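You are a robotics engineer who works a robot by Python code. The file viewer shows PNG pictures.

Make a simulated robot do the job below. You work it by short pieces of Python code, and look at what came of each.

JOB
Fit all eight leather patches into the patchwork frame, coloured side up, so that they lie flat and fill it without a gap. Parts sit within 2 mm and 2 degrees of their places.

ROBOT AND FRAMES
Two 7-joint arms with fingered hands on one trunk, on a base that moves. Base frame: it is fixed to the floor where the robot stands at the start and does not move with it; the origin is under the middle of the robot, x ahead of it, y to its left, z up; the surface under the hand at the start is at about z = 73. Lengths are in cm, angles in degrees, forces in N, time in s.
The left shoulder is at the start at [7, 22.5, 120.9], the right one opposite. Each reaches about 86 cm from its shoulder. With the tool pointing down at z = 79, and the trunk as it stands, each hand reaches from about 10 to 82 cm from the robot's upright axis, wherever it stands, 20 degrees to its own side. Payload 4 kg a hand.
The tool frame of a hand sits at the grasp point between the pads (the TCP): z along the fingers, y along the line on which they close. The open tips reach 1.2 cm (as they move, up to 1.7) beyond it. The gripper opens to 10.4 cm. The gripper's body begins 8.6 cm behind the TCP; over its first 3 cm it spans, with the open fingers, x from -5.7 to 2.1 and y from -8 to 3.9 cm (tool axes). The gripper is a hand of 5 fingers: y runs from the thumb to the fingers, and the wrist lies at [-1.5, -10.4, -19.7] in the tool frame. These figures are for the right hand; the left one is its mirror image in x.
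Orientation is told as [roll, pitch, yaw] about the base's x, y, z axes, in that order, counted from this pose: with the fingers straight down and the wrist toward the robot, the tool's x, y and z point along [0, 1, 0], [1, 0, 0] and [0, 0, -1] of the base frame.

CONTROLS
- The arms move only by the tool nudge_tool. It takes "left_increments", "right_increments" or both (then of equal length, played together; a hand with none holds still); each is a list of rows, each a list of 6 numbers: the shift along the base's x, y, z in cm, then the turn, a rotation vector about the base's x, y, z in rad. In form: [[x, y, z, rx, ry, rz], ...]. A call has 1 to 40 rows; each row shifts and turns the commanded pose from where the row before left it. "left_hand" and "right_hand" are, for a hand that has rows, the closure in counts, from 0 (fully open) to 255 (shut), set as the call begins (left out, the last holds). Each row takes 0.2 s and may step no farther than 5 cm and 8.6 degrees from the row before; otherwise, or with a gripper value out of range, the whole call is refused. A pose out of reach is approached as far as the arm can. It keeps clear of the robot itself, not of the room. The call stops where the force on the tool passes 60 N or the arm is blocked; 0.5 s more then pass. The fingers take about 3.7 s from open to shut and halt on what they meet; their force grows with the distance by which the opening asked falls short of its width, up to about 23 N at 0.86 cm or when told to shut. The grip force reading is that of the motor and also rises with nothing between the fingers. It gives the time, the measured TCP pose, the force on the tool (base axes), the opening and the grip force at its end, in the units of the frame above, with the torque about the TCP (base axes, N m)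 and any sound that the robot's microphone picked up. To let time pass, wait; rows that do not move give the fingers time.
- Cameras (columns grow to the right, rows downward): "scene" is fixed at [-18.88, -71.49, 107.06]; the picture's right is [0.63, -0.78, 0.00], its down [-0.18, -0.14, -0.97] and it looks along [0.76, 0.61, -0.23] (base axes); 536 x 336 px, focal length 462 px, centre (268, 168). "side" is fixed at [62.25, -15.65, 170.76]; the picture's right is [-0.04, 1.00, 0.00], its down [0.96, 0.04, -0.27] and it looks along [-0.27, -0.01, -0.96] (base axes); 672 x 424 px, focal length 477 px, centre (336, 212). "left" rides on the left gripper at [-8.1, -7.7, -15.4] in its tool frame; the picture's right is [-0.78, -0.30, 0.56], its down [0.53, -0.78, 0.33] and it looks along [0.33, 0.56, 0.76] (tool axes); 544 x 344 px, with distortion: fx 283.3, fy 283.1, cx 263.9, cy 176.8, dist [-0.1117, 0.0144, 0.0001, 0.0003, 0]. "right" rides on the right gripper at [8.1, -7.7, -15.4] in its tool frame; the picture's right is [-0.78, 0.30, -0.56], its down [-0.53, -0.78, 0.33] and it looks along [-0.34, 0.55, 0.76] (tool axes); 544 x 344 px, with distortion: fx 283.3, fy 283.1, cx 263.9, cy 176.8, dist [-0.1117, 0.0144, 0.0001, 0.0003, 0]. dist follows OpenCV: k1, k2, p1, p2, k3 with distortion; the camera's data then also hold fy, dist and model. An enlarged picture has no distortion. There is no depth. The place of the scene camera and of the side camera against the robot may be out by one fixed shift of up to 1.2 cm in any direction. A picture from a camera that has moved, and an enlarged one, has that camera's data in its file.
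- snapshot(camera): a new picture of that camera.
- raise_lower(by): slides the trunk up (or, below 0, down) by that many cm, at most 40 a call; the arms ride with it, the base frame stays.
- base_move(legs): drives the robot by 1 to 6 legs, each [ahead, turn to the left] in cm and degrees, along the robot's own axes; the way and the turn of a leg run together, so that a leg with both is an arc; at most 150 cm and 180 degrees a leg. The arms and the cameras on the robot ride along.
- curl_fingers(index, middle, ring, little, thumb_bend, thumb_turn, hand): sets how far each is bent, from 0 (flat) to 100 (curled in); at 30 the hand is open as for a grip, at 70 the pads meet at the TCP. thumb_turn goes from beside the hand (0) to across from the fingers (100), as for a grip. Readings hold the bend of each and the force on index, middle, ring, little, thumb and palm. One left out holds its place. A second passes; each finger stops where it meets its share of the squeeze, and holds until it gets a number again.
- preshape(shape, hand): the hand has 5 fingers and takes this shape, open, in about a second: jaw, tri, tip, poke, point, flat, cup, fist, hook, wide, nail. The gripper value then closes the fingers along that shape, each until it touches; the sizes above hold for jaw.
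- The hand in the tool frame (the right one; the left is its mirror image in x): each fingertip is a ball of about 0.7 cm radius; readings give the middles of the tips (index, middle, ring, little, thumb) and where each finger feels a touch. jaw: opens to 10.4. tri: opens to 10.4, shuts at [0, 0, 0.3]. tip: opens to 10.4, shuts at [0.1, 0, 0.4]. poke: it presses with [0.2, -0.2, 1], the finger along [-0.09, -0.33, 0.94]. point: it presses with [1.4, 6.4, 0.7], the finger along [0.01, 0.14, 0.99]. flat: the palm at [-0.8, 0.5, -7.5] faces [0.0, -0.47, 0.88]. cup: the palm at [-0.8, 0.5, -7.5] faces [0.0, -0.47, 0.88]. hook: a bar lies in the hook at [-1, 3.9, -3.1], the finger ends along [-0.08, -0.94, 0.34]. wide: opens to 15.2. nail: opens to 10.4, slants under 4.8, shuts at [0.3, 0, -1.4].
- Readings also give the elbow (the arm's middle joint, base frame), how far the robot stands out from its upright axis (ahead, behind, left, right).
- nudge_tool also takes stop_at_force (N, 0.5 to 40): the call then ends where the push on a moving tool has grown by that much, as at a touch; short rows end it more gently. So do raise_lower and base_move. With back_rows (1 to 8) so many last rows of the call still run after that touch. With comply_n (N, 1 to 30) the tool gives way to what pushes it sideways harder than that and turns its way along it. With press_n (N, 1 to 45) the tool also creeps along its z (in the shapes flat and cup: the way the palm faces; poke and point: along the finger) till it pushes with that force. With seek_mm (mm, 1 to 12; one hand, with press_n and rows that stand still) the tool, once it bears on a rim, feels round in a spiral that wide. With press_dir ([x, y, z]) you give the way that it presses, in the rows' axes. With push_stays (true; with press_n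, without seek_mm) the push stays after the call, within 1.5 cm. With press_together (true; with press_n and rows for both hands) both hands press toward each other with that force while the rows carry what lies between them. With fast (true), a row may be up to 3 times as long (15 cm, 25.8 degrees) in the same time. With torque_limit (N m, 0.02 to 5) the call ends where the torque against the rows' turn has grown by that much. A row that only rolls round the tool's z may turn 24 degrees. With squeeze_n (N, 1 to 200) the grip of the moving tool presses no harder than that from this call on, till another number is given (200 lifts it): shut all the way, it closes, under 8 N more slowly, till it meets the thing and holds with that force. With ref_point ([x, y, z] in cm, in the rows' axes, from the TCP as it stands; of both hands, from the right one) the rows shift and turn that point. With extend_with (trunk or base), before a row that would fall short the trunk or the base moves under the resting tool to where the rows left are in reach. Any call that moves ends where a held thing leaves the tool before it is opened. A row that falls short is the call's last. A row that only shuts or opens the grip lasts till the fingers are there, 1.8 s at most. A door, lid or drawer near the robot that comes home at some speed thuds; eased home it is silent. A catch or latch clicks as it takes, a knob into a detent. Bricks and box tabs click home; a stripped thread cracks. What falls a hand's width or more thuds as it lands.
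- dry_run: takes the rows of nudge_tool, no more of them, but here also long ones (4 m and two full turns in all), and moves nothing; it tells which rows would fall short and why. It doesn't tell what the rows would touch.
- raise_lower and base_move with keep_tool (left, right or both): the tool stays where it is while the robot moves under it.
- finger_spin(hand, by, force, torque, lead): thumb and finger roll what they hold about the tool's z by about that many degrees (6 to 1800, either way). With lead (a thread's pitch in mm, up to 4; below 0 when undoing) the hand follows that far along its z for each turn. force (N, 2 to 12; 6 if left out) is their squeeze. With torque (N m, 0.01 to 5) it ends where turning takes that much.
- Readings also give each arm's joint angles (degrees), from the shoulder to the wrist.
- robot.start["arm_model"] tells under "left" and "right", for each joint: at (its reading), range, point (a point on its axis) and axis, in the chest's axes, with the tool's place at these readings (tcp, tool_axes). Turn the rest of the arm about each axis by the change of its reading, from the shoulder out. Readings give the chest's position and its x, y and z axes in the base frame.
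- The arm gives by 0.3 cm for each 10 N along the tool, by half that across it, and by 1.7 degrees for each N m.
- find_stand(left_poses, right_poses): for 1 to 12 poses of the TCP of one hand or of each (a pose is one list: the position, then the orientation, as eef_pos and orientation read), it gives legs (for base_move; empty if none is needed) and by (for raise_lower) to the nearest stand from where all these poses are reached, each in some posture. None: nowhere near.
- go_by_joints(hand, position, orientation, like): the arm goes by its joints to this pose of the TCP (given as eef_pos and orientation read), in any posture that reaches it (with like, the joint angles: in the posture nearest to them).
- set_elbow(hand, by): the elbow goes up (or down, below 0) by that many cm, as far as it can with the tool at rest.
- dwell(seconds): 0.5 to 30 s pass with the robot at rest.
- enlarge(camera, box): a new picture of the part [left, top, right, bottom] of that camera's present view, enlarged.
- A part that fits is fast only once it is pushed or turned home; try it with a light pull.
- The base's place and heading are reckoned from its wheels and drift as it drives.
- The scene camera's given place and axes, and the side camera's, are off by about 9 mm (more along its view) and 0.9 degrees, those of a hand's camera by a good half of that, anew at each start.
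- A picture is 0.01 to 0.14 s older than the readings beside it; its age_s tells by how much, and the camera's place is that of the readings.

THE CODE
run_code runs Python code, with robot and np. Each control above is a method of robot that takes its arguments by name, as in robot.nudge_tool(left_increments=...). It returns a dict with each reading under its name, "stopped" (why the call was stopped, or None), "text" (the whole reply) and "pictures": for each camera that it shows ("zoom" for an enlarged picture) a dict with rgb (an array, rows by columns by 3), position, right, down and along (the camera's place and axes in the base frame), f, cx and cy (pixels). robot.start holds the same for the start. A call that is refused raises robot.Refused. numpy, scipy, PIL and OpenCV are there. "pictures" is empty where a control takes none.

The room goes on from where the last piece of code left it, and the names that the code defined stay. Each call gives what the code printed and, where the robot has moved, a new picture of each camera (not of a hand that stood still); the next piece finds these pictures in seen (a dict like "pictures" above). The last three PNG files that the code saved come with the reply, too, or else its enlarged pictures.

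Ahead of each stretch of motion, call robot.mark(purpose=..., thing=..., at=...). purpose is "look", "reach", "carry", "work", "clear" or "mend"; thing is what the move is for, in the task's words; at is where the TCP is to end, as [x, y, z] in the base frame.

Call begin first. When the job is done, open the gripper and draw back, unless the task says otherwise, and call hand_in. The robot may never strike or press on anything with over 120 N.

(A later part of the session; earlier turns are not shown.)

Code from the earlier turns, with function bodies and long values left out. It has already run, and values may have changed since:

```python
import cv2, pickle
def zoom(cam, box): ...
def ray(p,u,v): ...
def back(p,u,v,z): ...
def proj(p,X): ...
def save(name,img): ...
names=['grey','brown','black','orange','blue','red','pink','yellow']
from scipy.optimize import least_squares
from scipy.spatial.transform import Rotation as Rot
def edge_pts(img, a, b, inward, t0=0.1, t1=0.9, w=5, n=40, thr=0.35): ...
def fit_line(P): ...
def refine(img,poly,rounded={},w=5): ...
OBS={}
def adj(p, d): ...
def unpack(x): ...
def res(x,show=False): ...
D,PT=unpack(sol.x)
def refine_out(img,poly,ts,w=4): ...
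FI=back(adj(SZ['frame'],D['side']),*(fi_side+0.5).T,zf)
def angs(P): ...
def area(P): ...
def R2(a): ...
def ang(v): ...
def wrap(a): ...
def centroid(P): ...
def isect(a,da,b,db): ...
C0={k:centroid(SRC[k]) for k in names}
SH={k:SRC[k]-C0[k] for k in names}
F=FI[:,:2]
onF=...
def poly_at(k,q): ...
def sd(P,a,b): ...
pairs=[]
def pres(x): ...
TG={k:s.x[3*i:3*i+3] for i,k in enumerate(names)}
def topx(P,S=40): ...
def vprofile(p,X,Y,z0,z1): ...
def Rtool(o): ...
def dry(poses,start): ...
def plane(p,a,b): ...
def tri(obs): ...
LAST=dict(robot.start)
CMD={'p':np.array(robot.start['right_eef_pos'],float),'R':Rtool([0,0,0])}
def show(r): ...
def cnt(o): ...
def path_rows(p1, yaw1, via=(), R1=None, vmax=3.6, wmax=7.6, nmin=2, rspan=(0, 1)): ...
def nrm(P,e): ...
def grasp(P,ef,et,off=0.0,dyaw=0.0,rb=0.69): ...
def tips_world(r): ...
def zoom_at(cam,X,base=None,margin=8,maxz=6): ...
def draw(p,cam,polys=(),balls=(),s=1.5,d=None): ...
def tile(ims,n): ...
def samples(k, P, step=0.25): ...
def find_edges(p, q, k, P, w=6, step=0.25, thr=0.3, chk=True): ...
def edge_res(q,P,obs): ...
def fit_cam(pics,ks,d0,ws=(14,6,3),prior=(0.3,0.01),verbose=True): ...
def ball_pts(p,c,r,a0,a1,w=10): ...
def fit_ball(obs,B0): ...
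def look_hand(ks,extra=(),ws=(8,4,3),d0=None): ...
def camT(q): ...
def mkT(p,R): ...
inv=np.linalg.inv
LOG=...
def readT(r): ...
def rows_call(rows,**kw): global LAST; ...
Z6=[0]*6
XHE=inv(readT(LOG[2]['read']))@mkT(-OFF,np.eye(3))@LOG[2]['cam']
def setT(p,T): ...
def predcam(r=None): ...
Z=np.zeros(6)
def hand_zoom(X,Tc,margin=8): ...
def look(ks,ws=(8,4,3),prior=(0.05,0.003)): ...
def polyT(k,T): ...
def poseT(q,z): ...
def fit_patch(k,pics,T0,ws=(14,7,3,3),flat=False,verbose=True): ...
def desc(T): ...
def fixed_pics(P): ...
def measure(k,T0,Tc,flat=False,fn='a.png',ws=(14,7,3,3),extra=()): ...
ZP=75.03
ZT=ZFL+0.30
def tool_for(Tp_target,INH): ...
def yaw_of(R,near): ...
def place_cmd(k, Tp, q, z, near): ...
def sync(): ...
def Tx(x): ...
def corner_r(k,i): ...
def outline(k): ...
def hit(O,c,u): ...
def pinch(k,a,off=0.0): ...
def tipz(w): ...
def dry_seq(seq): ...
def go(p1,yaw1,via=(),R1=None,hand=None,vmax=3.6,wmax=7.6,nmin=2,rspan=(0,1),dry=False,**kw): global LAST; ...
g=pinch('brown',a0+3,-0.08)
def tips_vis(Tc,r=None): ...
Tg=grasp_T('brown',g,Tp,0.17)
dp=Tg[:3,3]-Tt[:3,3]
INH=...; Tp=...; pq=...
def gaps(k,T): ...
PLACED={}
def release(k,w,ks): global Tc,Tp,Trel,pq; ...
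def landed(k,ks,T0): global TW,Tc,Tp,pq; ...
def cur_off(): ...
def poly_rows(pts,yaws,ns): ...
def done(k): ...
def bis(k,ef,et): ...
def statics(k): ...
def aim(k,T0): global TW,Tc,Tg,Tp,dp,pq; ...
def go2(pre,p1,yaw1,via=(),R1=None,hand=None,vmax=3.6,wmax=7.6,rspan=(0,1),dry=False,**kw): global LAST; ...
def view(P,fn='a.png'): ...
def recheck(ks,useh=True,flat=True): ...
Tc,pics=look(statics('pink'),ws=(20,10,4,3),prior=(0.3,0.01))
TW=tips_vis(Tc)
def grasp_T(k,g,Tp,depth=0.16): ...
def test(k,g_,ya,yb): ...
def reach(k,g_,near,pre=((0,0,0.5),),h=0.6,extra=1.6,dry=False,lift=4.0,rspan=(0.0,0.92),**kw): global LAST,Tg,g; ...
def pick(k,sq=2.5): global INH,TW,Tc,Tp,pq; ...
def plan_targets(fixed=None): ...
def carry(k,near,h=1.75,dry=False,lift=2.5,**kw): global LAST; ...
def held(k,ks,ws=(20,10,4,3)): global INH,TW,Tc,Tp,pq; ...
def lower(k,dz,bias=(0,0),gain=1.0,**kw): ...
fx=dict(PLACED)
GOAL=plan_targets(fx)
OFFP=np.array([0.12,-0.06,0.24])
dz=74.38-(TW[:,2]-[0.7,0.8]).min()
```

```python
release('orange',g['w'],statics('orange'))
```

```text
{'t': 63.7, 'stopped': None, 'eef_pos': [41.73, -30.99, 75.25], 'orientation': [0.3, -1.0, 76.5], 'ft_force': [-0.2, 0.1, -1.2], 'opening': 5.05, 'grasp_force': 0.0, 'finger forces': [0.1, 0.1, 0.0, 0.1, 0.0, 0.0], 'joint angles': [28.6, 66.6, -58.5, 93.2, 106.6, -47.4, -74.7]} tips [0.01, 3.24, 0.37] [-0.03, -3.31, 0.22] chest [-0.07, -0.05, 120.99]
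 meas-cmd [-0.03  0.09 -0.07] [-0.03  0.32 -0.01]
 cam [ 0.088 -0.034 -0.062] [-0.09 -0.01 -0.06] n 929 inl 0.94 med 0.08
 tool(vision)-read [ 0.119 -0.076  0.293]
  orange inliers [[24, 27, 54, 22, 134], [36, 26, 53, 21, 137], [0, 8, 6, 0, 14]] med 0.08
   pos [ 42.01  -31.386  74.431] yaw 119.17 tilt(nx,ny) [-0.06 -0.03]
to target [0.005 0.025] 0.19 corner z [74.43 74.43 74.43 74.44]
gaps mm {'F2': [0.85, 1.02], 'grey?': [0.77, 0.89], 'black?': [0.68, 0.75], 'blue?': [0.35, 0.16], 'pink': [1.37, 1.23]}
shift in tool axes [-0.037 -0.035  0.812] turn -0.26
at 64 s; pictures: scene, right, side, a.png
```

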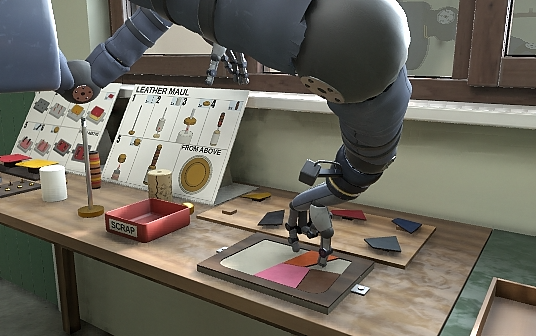

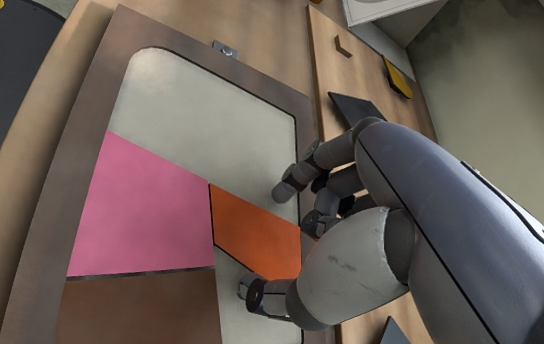

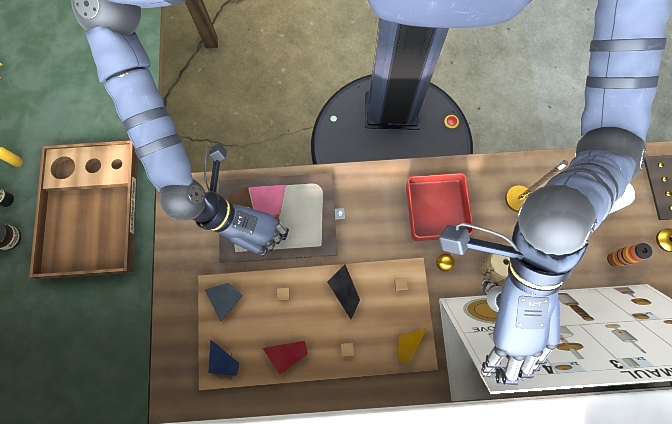

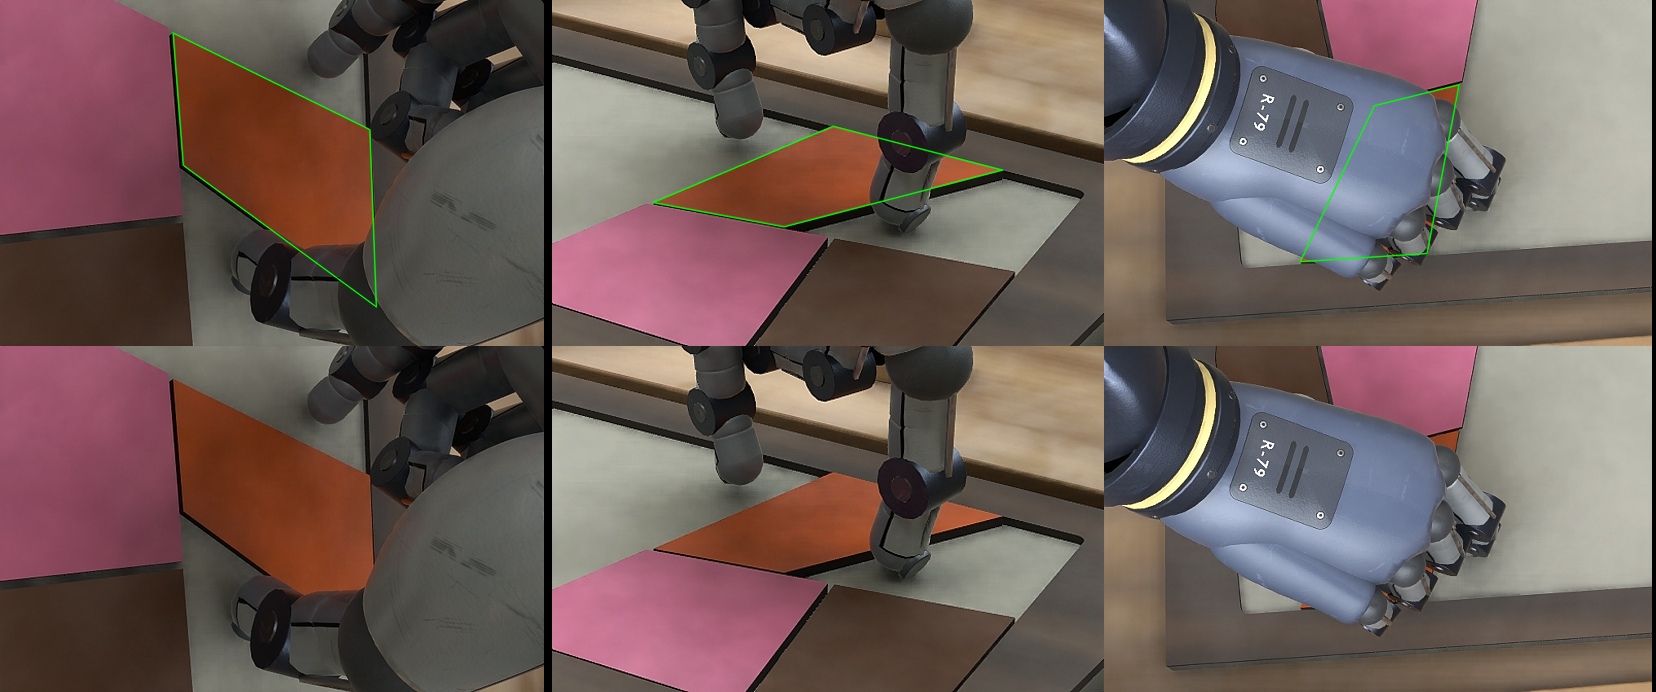

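```python
done('orange')
gb=dict(pinch('blue',bis('blue',1,3)-5.5,-0.13),lean=25);print(gb)
print(reach('blue',gb,83,pre=[[0,0,0.6]],dry=True,lift=3.0))
```

```text
{'bf': array([0.72735113, 4.01051448]), 'bt': array([-0.2024641 , -3.18648322]), 'v': array([0.12812997, 0.99175738]), 'mid': array([0.26885002, 0.4616035 ]), 'w': np.float64(5.836812821693255), 'yaw': np.float64(82.63845605297111), 'af': np.float64(0.2712613988695409), 'at': np.float64(10.728738601130487), 'mf': np.float64(0.4905206538365628), 'mt': np.float64(2.425502093000628), 'lean': 25}
(13, 'every row is in reach')
at 64 s; pictures: scene, side
```

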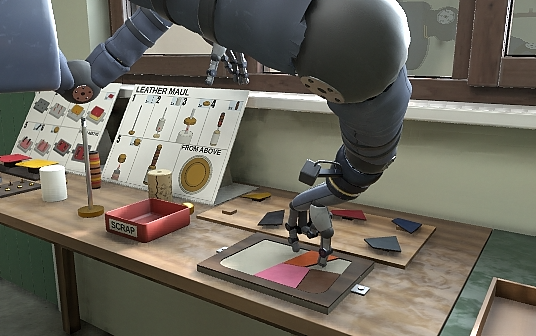

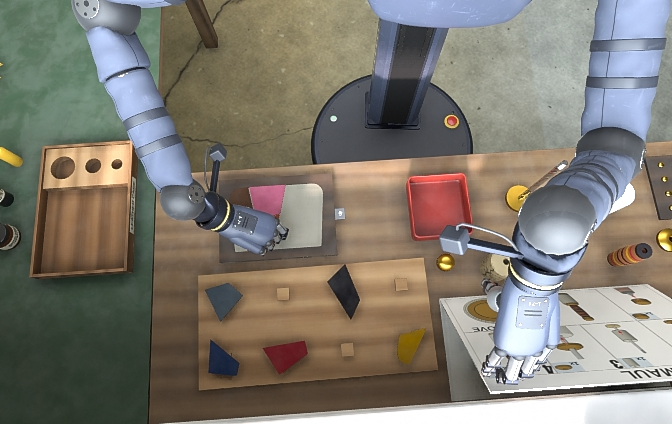

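```python
reach('blue',gb,83,pre=[[0,0,0.6]],lift=3.0)
```

```text
{'t': 66.8, 'stopped': None, 'eef_pos': [67.35, -37.25, 75.62], 'orientation': [-25.0, -0.6, 83.2], 'ft_force': [-0.8, 0.2, 0.0], 'opening': 7.19, 'grasp_force': 0.0, 'finger forces': [0.0, 0.0, 0.0, 0.0, 0.0, 0.0], 'joint angles': [55.2, 30.4, -47.6, 21.1, 106.1, -61.7, -126.9]} tips [0.06, 4.34, 0.38] [-0.01, -4.56, 0.24] chest [-0.08, -0.04, 121.0]
 cam [0.025 0.035 0.123] [0.07 0.15 0.18] n 452 inl 0.97 med 0.07
 tool(vision)-read [0.205 0.001 0.172]
  blue inliers [[36, 13, 37, 43, 131], [46, 13, 37, 43, 139], [0, 0, 1, 0, 3]] med 0.12
   pos [ 67.378 -37.867  75.031] yaw 0.05 tilt(nx,ny) [ 0.36 -0.11]
tips in patch [[0.802, 4.919, 0.451], [-0.264, -3.918, 0.486]] left [-0.031 -0.046 -0.561]
at 67 s; pictures: scene, right, side, a.png
```

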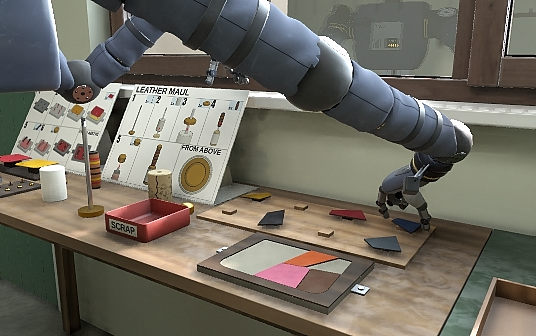

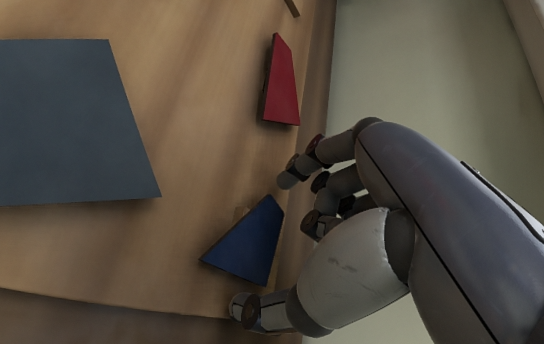

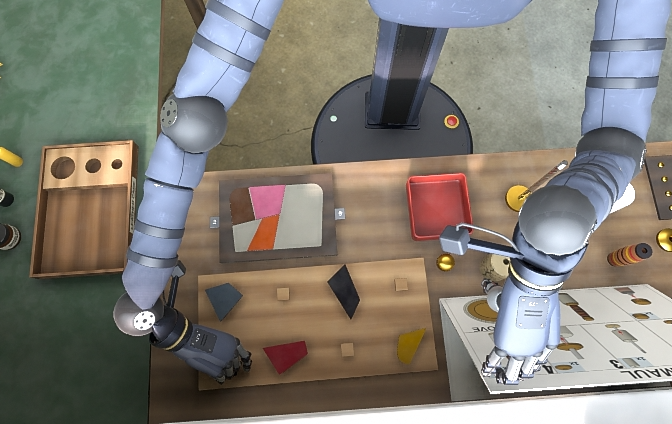

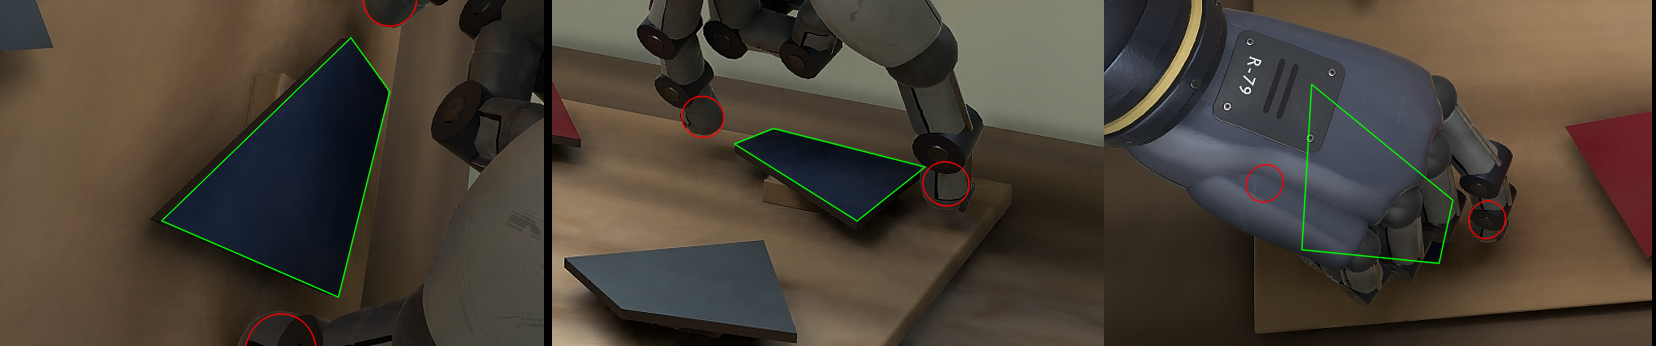

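```python
DEPTH=0.17
def aim(k,T0):
    global Tg,Tc,Tp,TW,pq,dp
    Tc,pics=look(statics(k)+[k],ws=(20,10,4,3),prior=(0.3,0.01))
    Tp,pq=measure(k,poseT([*C0[k],0],ZP),Tc,fn=None,flat=True);TW=tips_vis(Tc)
    save('a.png',tile([draw(p,None,[polyT(k,Tp)],TW,d=Z,s=346/p['rgb'].shape[0]) for p in pq],3))
    Tg=grasp_T(k,g,Tp,DEPTH);dp=Tg[:3,3]-(Tc@inv(XHE))[:3,3]
    print('tips in patch',np.round((TW-Tp[:3,3])@Tp[:3,:3],3).tolist(),'left',np.round(dp,3))
aim('blue',None)
print(pick('blue'))
```

```text
cam [0.025 0.035 0.123] [0.07 0.15 0.18] n 452 inl 0.98 med 0.07
 tool(vision)-read [0.205 0.001 0.172]
  blue inliers [[33, 13, 37, 44, 128], [45, 13, 37, 43, 139], [0, 0, 1, 0, 3]] med 0.2
   pos [ 67.39  -37.867  75.03 ] yaw 0.02 tilt(nx,ny) [0. 0.]
tips in patch [[0.792, 4.919, 0.456], [-0.27, -3.919, 0.482]] left [-0.02  -0.046 -0.592]
{'t': 67.6, 'stopped': None, 'eef_pos': [67.46, -37.36, 75.09], 'orientation': [-25.0, -0.6, 83.2], 'ft_force': [-0.9, -0.7, 0.8], 'opening': 7.19, 'grasp_force': 0.1, 'finger forces': [0.0, 0.1, 0.1, 0.0, 0.6, 0.0], 'joint angles': [56.3, 28.5, -47.0, 16.3, 106.4, -62.3, -130.0]} tips [0.06, 4.34, 0.38] [-0.01, -4.56, 0.24] chest [-0.08, -0.05, 121.0]
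 rows 3 meas-cmd [ 0.12 -0.04  0.06] [-0.28  0.04  0.15]
 cam [-0.112 -0.016  0.048] [0.05 0.16 0.2 ] n 427 inl 0.98 med 0.06
 tool(vision)-read [ 0.062 -0.03   0.103]
  blue inliers [[46, 13, 36, 43, 140], [40, 13, 36, 41, 130], [0, 0, 1, 0, 4]] med 0.18
   pos [ 67.391 -37.866  75.03 ] yaw 0.01 tilt(nx,ny) [0. 0.]
tips in patch [[0.758, 4.777, -0.142], [-0.306, -4.06, -0.118]] left [0.014 0.096 0.007]
{'t': 69.1, 'stopped': None, 'eef_pos': [67.47, -37.34, 75.1], 'orientation': [-25.0, -0.6, 83.2], 'ft_force': [-0.1, -0.8, 1.0], 'opening': 5.37, 'grasp_force': 2.6, 'finger forces': [2.0, 0.0, 0.1, 0.0, 2.7, 0.1], 'joint angles': [56.3, 28.5, -47.1, 16.3, 106.3, -62.2, -130.0]} tips [-0.01, 3.17, 0.37] [-0.03, -3.76, 0.3] chest [-0.08, -0.04, 121.0]
 meas-cmd [ 0.13 -0.02  0.07] [-0.28  0.04  0.15]
[[0.12, 2.63, 0.34], None, None, None, [0.15, -3.51, 0.46]] [0.04, -0.47, 0.51]
 cam [-0.091 -0.013  0.046] [0.05 0.11 0.16] n 317 inl 1.0 med 0.05
 tool(vision)-read [ 0.066 -0.03   0.11 ]
 cam moved [0.021 0.022 0.029]
  blue inliers [[35, 9, 37, 25, 111], [44, 9, 31, 25, 114], [0, 1, 0, 0, 2]] med 0.1
   pos [ 67.272 -38.163  75.027] yaw -0.20 tilt(nx,ny) [ 0.37 -0.1 ]
in hand pos [ 0.225 -0.821  0.085] yaw 172.65 tilt(nx,ny) [-24.54   0.73]
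tips in patch [[0.794, 3.927, -0.106], [-0.02, -2.955, -0.123]]
True
at 69 s; pictures: scene, right, side, a.png
```

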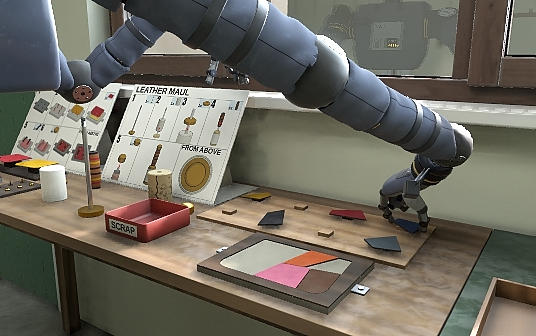

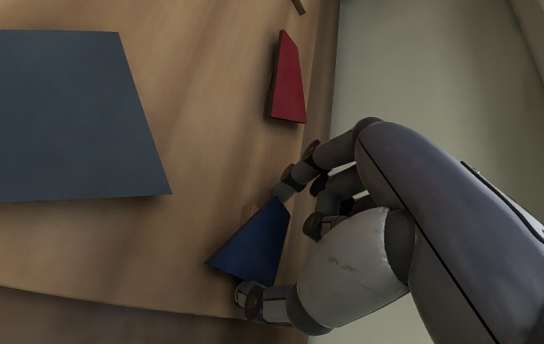

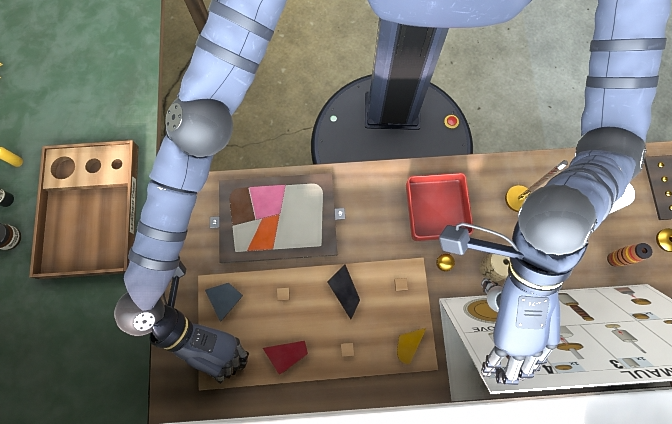

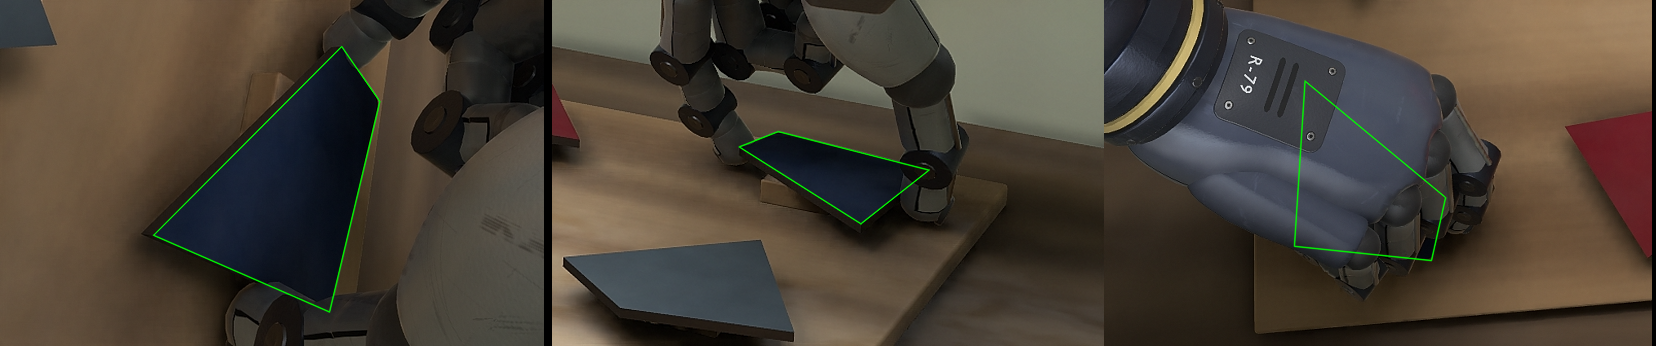

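```python
recheck(['orange'],useh=False)
fx=dict(PLACED);fx['pink']=mkT([0.015,-0.15,0],np.eye(3))@PLACED['pink']
GOAL=plan_targets(fx)
for k in GOAL: print(k,np.round(GOAL[k]-TG[k],3),gaps(k,poseT(GOAL[k],ZT)))
OFFP=np.array([0.09,-0.05,0.2])
chk=carry('blue',8,h=2.0,dry=True,lift=2.2);print(chk)
if 'every row' in chk[2]: carry('blue',8,h=2.0,lift=2.2,squeeze_n=1.5)
```

```text
orange inliers [[53, 27, 54, 39, 173], [53, 26, 54, 39, 173]] med 0.11
   pos [ 42.011 -31.397  74.435] yaw 119.27 tilt(nx,ny) [0. 0.]
orange err mm [-0.05 -0.37] deg -0.09  {'F2': [0.89, 0.96], 'grey?': [0.92, 0.95], 'black?': [0.87, 0.9], 'blue?': [0.2, 0.14], 'pink': [1.27, 1.19]}
grey [ 0.013 -0.006 -0.026] {'F2': [0.68, 0.71], 'black?': [0.69, 0.71], 'orange': [0.89, 0.9], 'red?': [0.69, 0.68]}
black [-0.003 -0.021  0.06 ] {'F0': [0.77, 0.76], 'grey?': [0.7, 0.69], 'orange': [0.7, 0.75], 'pink': [-0.47, -0.34], 'yellow?': [0.73, 0.9]}
blue [-0.057 -0.023  0.005] {'F2': [1.43, 1.34], 'F3': [0.66, 0.64], 'brown': [0.8, 0.95], 'orange': [0.62, 0.56], 'pink': [0.7, 0.68]}
red [ 0.     0.01  -0.027] {'F1': [0.63, 0.71], 'F2': [0.74, 0.75], 'grey?': [0.64, 0.69], 'yellow?': [0.56, 0.6]}
yellow [-0.001 -0.008 -0.023] {'F0': [0.73, 0.73], 'F1': [0.92, 0.89], 'black?': [0.46, 0.57], 'red?': [0.54, 0.63]}
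(17, np.float64(7.654633351763408), 'every row is in reach')
{'t': 72.8, 'stopped': None, 'eef_pos': [43.08, -35.67, 76.28], 'orientation': [-25.3, -0.6, 7.7], 'ft_force': [0.6, 0.6, -0.2], 'opening': 5.4, 'grasp_force': 1.5, 'finger forces': [1.7, 0.1, 0.1, 0.0, 1.7, 0.1], 'joint angles': [2.9, 59.1, -40.4, 117.3, -0.6, -64.4, 44.6]} tips [-0.01, 3.17, 0.37] [-0.03, -3.76, 0.3] chest [0.03, -0.0, 121.0]
[[-0.02, 2.68, 0.42], None, None, None, [0.13, -3.27, 0.31]]
 cam [ 0.008 -0.046 -0.103] [0.07 0.01 0.04] n 561 inl 0.95 med 0.08
 tool(vision)-read [0.064 0.038 0.255]
  blue inliers [[53, 8, 34, 27, 127], [31, 9, 1, 24, 101], [0, 0, 1, 0, 5]] med 0.19
   pos [ 42.328 -35.566  76.308] yaw -76.31 tilt(nx,ny) [0.05 1.11]
in hand pos [ 0.251 -0.803  0.123] yaw 173.46 tilt(nx,ny) [-23.46   0.86]
tips in patch [[0.751, 3.918, -0.059], [0.02, -2.974, -0.091]] bottoms [75.54 75.43] vis-cmd [0.214 0.022 0.117]
to goal [-0.141 -0.081] 0.62 {'F2': [-0.09, 0.08], 'F3': [0.85, 1.42], 'brown': [2.16, 2.83], 'orange': [-1.11, -0.39], 'pink': [2.73, 2.57]}
at 73 s; pictures: scene, right, side, a.png
```

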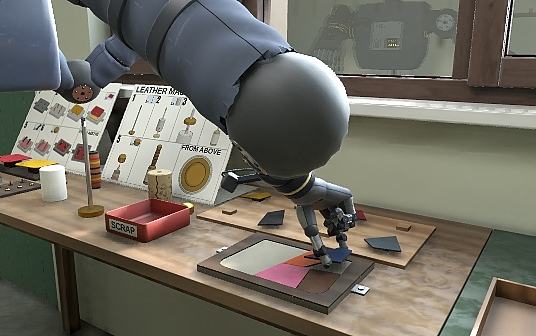

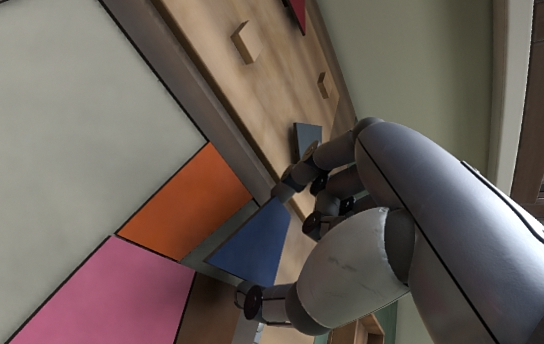

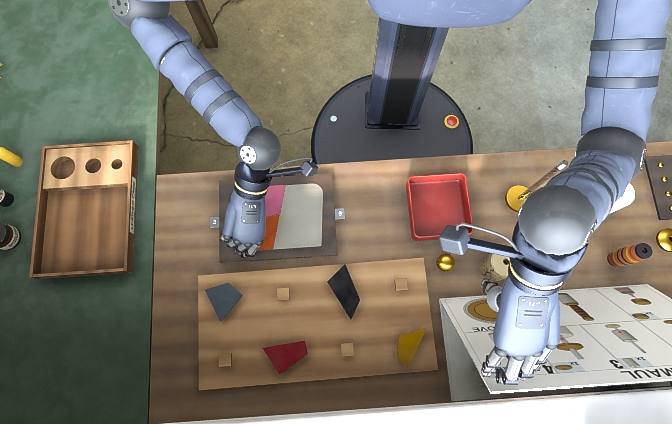

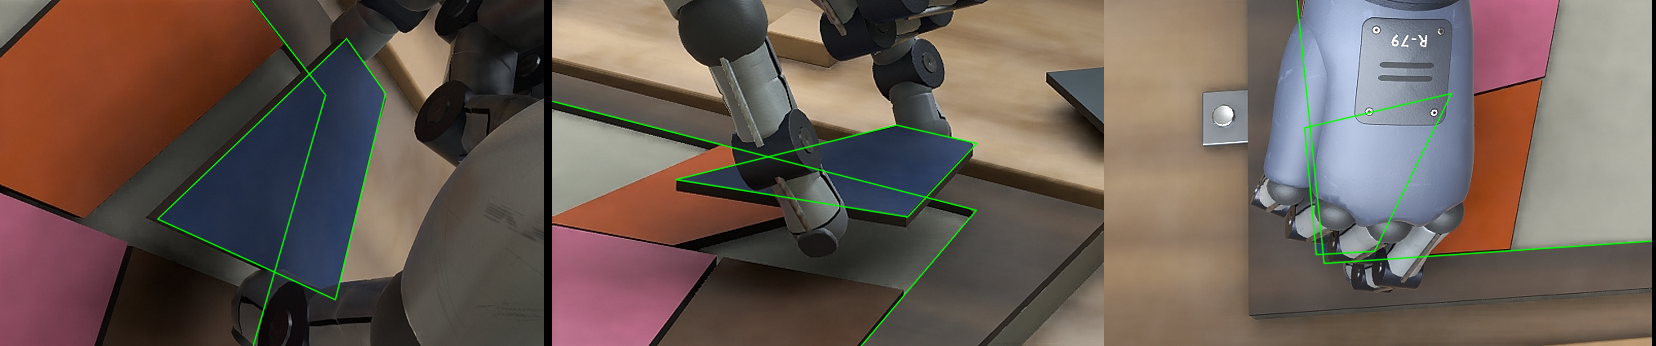

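```python
def look(ks,ws=(8,4,3),prior=(0.05,0.003)):
    T0=predcam()
    pics=[setT(zoom('right',b),T0) for b in([0,0,544,344],[0,0,290,183],[0,161,290,344],[200,0,490,183],[130,130,330,256],[120,218,320,344])]
    d=fit_cam(pics[:4],[k for k in ks if k not in PLACED],np.zeros(6),ws=ws,prior=prior,verbose=False)
    d=fit_cam(pics,ks,d,ws=(3,3),prior=prior);Tc=camT(adj(pics[0],d))
    LOG.append(dict(cmd=mkT(CMD['p'],CMD['R']),read=LAST,cam=Tc))
    return Tc,[setT(p,Tc) for p in pics]
def statics(k): return ['fo','fi']+[n for n in names if n!=k]
def resid(k):
    for p in pq:
        o=find_edges(p,p,k,polyT(k,Tp),w=3,step=0.12);rr=edge_res(p,polyT(k,Tp),o)
        print('   res',[(int((o[0]==e).sum()),round(float(np.median(rr[o[0]==e])),2)) for e in range(4) if (o[0]==e).any()])
held('blue',statics('blue'));resid('blue')
```

```text
cam [ 0.019 -0.034 -0.115] [ 0.07 -0.01  0.06] n 1196 inl 0.96 med 0.13
  blue inliers [[53, 8, 34, 26, 129], [31, 9, 1, 24, 102], [0, 0, 1, 0, 5]] med 0.21
   pos [ 42.316 -35.572  76.314] yaw -76.31 tilt(nx,ny) [0.05 1.11]
in hand pos [ 0.249 -0.801  0.127] yaw 173.45 tilt(nx,ny) [-23.44   0.86]
tips in patch [[0.748, 3.916, -0.056], [0.016, -2.976, -0.088]] bottoms [75.55 75.44] vis-cmd [0.2   0.018 0.126]
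to goal [-0.129 -0.075] 0.61 {'F2': [0.03, 0.2], 'F3': [0.81, 1.38], 'brown': [2.03, 2.7], 'orange': [-1.0, -0.29], 'pink': [2.6, 2.44]}
   res [(53, 0.14), (9, -0.03), (36, 0.24), (31, 0.13)]
   res [(31, 0.24), (9, 0.06), (37, 1.24), (24, -0.03)]
   res [(5, 1.63)]
at 73 s; pictures: a.png
```

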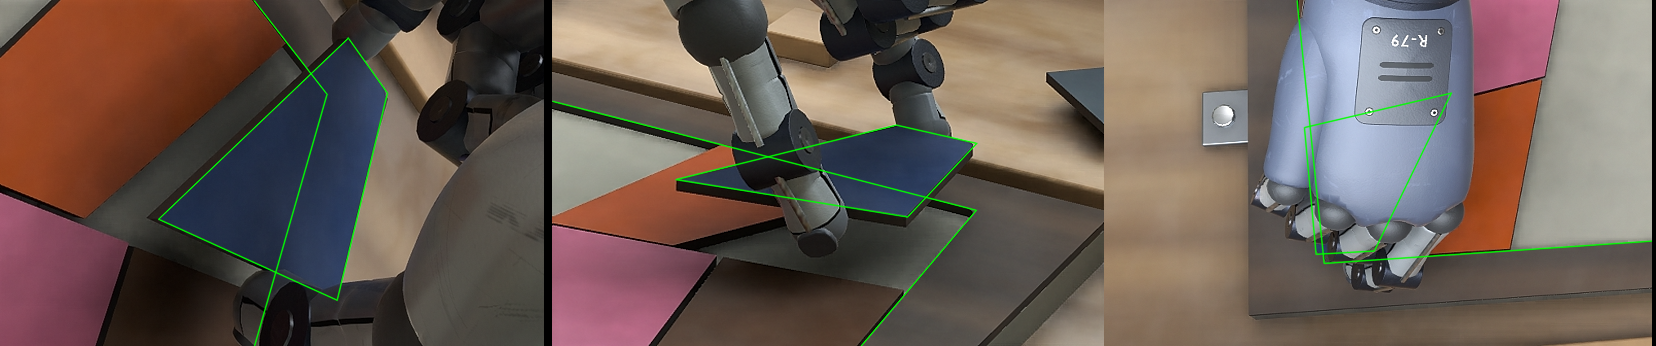

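```python
k='blue'
old=[adj(OBS[k,c][0],D[c]) for c in('side','scene','right')];T0=poseT([*C0[k],0],ZP)
def PT_(S,T): return np.c_[S,np.zeros(4)]@T[:3,:3].T+T[:3,3]
O1=[(p,find_edges(p,p,k,polyT(k,T0),w=3,step=0.12)) for p in old];O2=[(p,find_edges(p,p,k,polyT(k,Tp),w=3,step=0.12)) for p in pq[:2]]
def f(x):
    S=SH[k]+x[:8].reshape(4,2);T=mkT(Tp[:3,3]+x[8:11],Rot.from_rotvec(x[11:]).as_matrix()@Tp[:3,:3])
    return np.concatenate([edge_res(p,PT_(S,T0),o) for p,o in O1]+[edge_res(p,PT_(S,T),o) for p,o in O2])
s=least_squares(f,np.zeros(14),loss='soft_l1',f_scale=0.5);print(np.round(s.x,3));i=0
for p,o in O1+O2:
    rr=s.fun[i:i+len(o[0])];i+=len(o[0]);print([(e,int((o[0]==e).sum()),round(float(np.median(rr[o[0]==e])),2)) for e in range(4) if (o[0]==e).any()])
uv=proj(pq[1],polyT(k,Tp)[2:4]).mean(0).astype(int)
save('b.png',draw(pq[1],None,[polyT(k,Tp)],d=Z,s=8)[(uv[1]-45)*8:(uv[1]+45)*8,(uv[0]-60)*8:(uv[0]+50)*8])
```

```text
[ 0.034  0.004  0.028 -0.     0.003 -0.001 -0.005  0.002 -0.009  0.026
  0.004 -0.004  0.    -0.   ]
[(0, 53, -1.14), (1, 13, -0.01), (2, 37, -0.11), (3, 45, -0.12)]
[(0, 53, 0.21), (1, 13, -0.11), (2, 37, -0.09), (3, 45, 0.06)]
[(0, 53, 0.15), (1, 13, -0.03), (2, 37, 0.05), (3, 45, -0.05)]
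[(0, 53, 0.05), (1, 9, 0.01), (2, 36, 0.06), (3, 31, 0.05)]
[(0, 31, 0.05), (1, 9, 0.22), (2, 37, 0.12), (3, 24, -0.11)]
at 73 s; pictures: b.png
```

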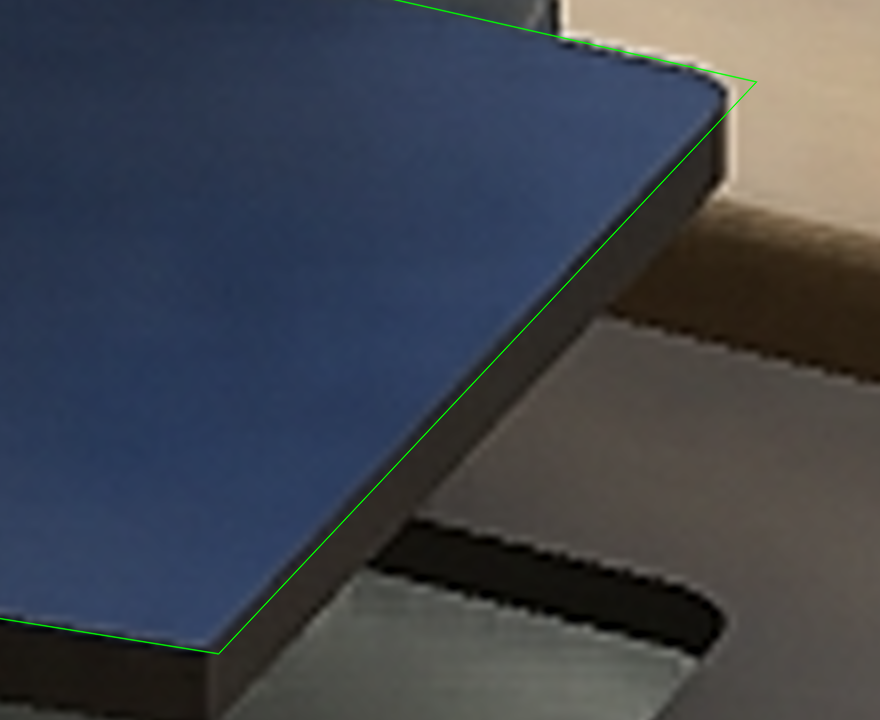

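```python
SH['blue']=SH['blue']+s.x[:8].reshape(4,2)
s2=least_squares(pres,np.r_[np.concatenate([TG[k] for k in names]),0.08,0.06]);print(s2.x[24:],np.abs(s2.fun).max())
TG={k:s2.x[3*i:3*i+3] for i,k in enumerate(names)}
GOAL=plan_targets(fx);GOAL['blue']=GOAL['blue']+[0.025,-0.012,0];print(gaps('blue',poseT(GOAL['blue'],ZT)))
held('blue',statics('blue'));resid('blue')
r=lower('blue',-0.38);held('blue',statics('blue'))
dz=74.76-(TW[:,2]-[0.7,0.8]).min()
r=lower('blue',max(dz,-0.36));held('blue',statics('blue'));resid('blue');print(r.get('right_touch'))
```

```text
[0.07477691 0.06683938] 0.00833892179838426
{'F2': [1.1, 1.06], 'F3': [0.58, 0.63], 'brown': [1.11, 1.25], 'orange': [0.78, 0.69], 'pink': [1.0, 0.98]}
 cam [ 0.019 -0.035 -0.116] [ 0.06 -0.01  0.06] n 1194 inl 0.96 med 0.13
  blue inliers [[53, 8, 33, 27, 128], [31, 8, 37, 23, 99], [0, 0, 3, 0, 6]] med 0.07
   pos [ 42.304 -35.546  76.318] yaw -76.34 tilt(nx,ny) [0.06 1.29]
in hand pos [ 0.273 -0.809  0.112] yaw 173.49 tilt(nx,ny) [-23.27   0.9 ]
tips in patch [[0.774, 3.921, -0.059], [0.046, -2.971, -0.095]] bottoms [75.55 75.44] vis-cmd [0.2   0.018 0.127]
to goal [-0.088 -0.102] 0.65 {'F2': [0.08, 0.31], 'F3': [1.05, 1.72], 'brown': [2.01, 2.7], 'orange': [-0.98, -0.24], 'pink': [2.61, 2.44]}
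   res [(53, 0.02), (10, -0.05), (36, 0.02), (29, 0.08)]
   res [(31, 0.07), (8, 0.14), (37, 0.1), (23, -0.1)]
   res [(6, 0.8)]
{'t': 73.6, 'stopped': None, 'eef_pos': [42.91, -35.77, 76.0], 'orientation': [-25.3, -0.6, 8.3], 'ft_force': [-0.3, 0.4, -0.1], 'opening': 5.4, 'grasp_force': 1.0, 'finger forces': [1.8, 0.1, 0.0, 0.0, 1.7, 0.0], 'joint angles': [2.4, 59.5, -40.5, 117.0, -0.9, -63.3, 44.8]} tips [-0.01, 3.17, 0.37] [-0.03, -3.76, 0.3] chest [0.03, -0.01, 121.0]
 rows 3 meas-cmd [ 0.07 -0.02 -0.04] [ 0.04  0.14 -0.  ]
 cam [ 0.021 -0.008 -0.044] [-0.02  0.02  0.09] n 1189 inl 0.96 med 0.13
  blue inliers [[53, 8, 34, 26, 129], [31, 10, 37, 23, 102], [0, 1, 0, 0, 5]] med 0.07
   pos [ 42.143 -35.733  76.006] yaw -75.82 tilt(nx,ny) [0.09 1.32]
in hand pos [ 0.272 -0.808  0.112] yaw 173.48 tilt(nx,ny) [-23.28   0.93]
tips in patch [[0.774, 3.92, -0.057], [0.044, -2.972, -0.097]] bottoms [75.24 75.13] vis-cmd [ 0.126 -0.059  0.195]
to goal [0.073 0.086] 0.13 {'F2': [1.91, 1.92], 'F3': [-0.2, -0.01], 'brown': [0.11, 0.37], 'orange': [1.75, 1.82], 'pink': [0.15, 0.11]}
{'t': 74.5, 'stopped': None, 'eef_pos': [42.84, -35.67, 75.69], 'orientation': [-25.2, -0.7, 8.3], 'ft_force': [-0.5, 0.0, -0.7], 'opening': 5.4, 'grasp_force': 1.3, 'finger forces': [1.8, 0.0, 0.1, 0.0, 1.7, 0.1], 'joint angles': [2.4, 58.9, -40.7, 116.3, -1.3, -63.0, 44.7]} tips [-0.01, 3.17, 0.37] [-0.03, -3.76, 0.3] chest [0.02, -0.0, 121.0]
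 rows 3 meas-cmd [-0.08 -0.    0.01] [ 0.15  0.06 -0.13]
 cam [-0.004 -0.118  0.097] [-0.09  0.02 -0.02] n 1113 inl 0.99 med 0.12
  blue inliers [[53, 8, 36, 26, 130], [31, 8, 37, 23, 102], [0, 1, 0, 0, 6]] med 0.04
   pos [ 42.215 -35.626  75.621] yaw -75.80 tilt(nx,ny) [0.09 1.26]
in hand pos [ 0.276 -0.808  0.102] yaw 173.45 tilt(nx,ny) [-23.32   0.92]
tips in patch [[0.783, 3.92, -0.064], [0.051, -2.972, -0.104]] bottoms [74.85 74.74] vis-cmd [ 0.127 -0.045  0.162]
to goal [ 0.001 -0.022] 0.1 {'F2': [1.08, 1.08], 'F3': [0.74, 0.89], 'brown': [1.12, 1.35], 'orange': [0.51, 0.55], 'pink': [1.13, 1.09]}
   res [(53, 0.01), (10, 0.07), (36, 0.04), (31, -0.02)]
   res [(31, 0.03), (11, -0.19), (37, -0.0), (23, 0.08)]
   res [(1, -0.74), (5, 1.94)]
[[0.05, 2.6, 0.32], None, None, None, [0.09, -3.26, 0.25]]
at 75 s; pictures: scene, right, side, a.png
```

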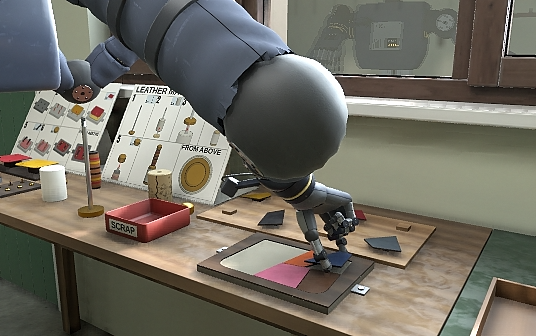

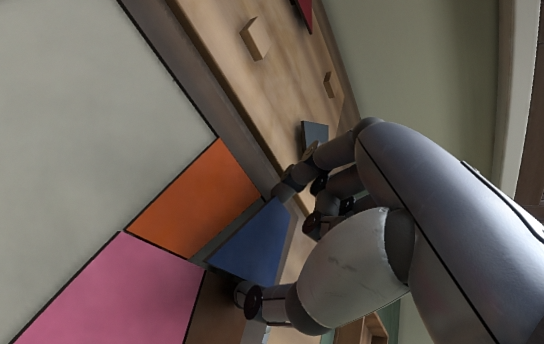

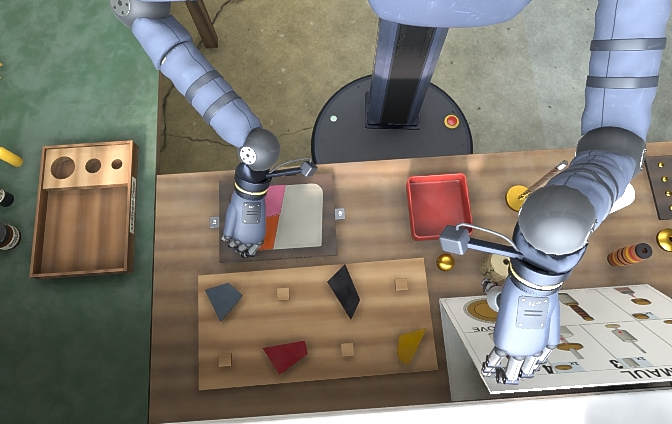

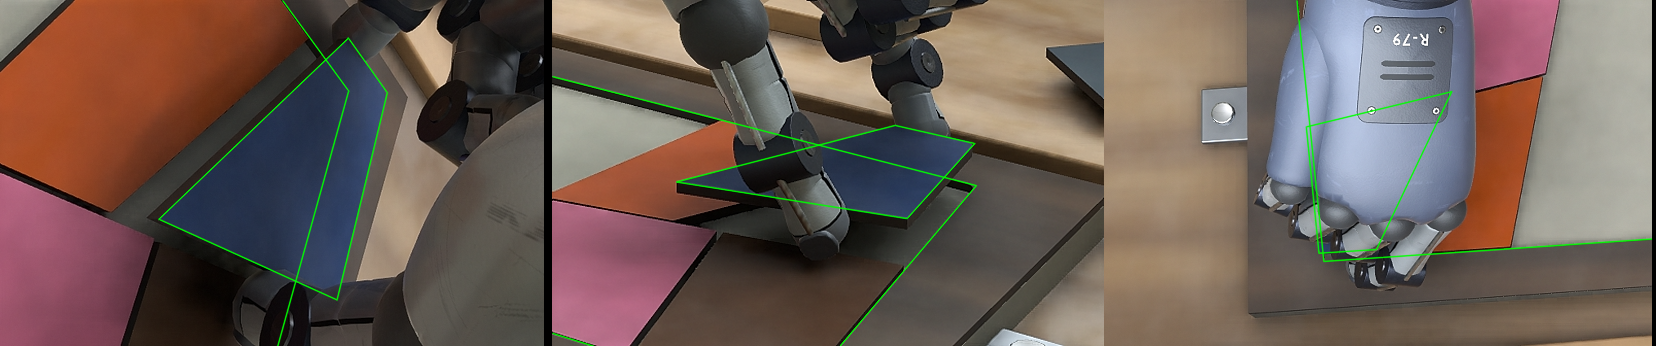

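```python
release('blue',g['w'],statics('blue'))
recheck(['brown','pink','orange'])
```

```text
{'t': 75.8, 'stopped': None, 'eef_pos': [42.84, -35.68, 75.71], 'orientation': [-25.2, -0.7, 8.3], 'ft_force': [0.1, -0.7, -0.2], 'opening': 6.83, 'grasp_force': 0.1, 'finger forces': [0.0, 0.0, 0.0, 0.0, 0.1, 0.1], 'joint angles': [2.4, 58.9, -40.7, 116.3, -1.3, -63.0, 44.7]} tips [0.01, 4.14, 0.39] [-0.03, -4.09, 0.28] chest [0.03, -0.0, 121.0]
 meas-cmd [-0.08 -0.01  0.03] [ 0.15  0.06 -0.13]
 cam [-0.014 -0.119  0.108] [-0.09  0.03 -0.02] n 1097 inl 0.87 med 0.15
  blue inliers [[53, 13, 37, 45, 148], [34, 13, 37, 34, 121], [0, 0, 2, 0, 13]] med 0.06
   pos [ 42.203 -35.532  74.586] yaw -74.02 tilt(nx,ny) [-3.52 -1.17]
to target [ 0.044 -0.094] -1.66 corner z [74.43 74.81 74.78 74.43]
gaps mm {'F2': [1.29, 0.55], 'F3': [2.67, 1.17], 'brown': [1.98, 0.73], 'orange': [1.01, -1.12], 'pink': [0.04, 0.4]}
shift in tool axes [ 0.529 -0.011  0.895] turn 1.77
  brown inliers [[25, 9, 0, 26, 61], [25, 42, 10, 43, 120], [0, 0, 0, 0, 0]] med 0.15
   pos [ 36.042 -36.951  74.435] yaw -140.66 tilt(nx,ny) [0. 0.]
  pink inliers [[0, 36, 37, 32, 105], [56, 46, 37, 53, 192], [23, 46, 22, 0, 92]] med 0.1
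   pos [ 34.664 -31.512  74.435] yaw 29.28 tilt(nx,ny) [0. 0.]
  orange inliers [[41, 27, 54, 39, 173], [9, 27, 54, 11, 102], [0, 23, 54, 22, 100]] med 0.13
   pos [ 42.018 -31.301  74.435] yaw 117.92 tilt(nx,ny) [0. 0.]
brown err mm [-0.8  -0.22] deg 0.03  {'F0': [-0.08, -0.02], 'F3': [0.71, 0.66], 'blue?': [1.49, 1.54], 'pink': [1.81, 1.95]}
pink err mm [-1.  1.] deg -0.05  {'F0': [-0.17, -0.11], 'brown': [1.81, 1.95], 'black?': [-0.25, -0.19], 'orange': [2.49, 1.55], 'blue?': [1.35, 1.34]}
orange err mm [-0.04  0.76] deg -1.43  {'F2': [0.37, 1.7], 'grey?': [-0.59, 0.6], 'black?': [-1.2, -0.64], 'blue?': [2.03, 0.21], 'pink': [2.49, 1.55]}
at 76 s; pictures: scene, right, side, a.png
```

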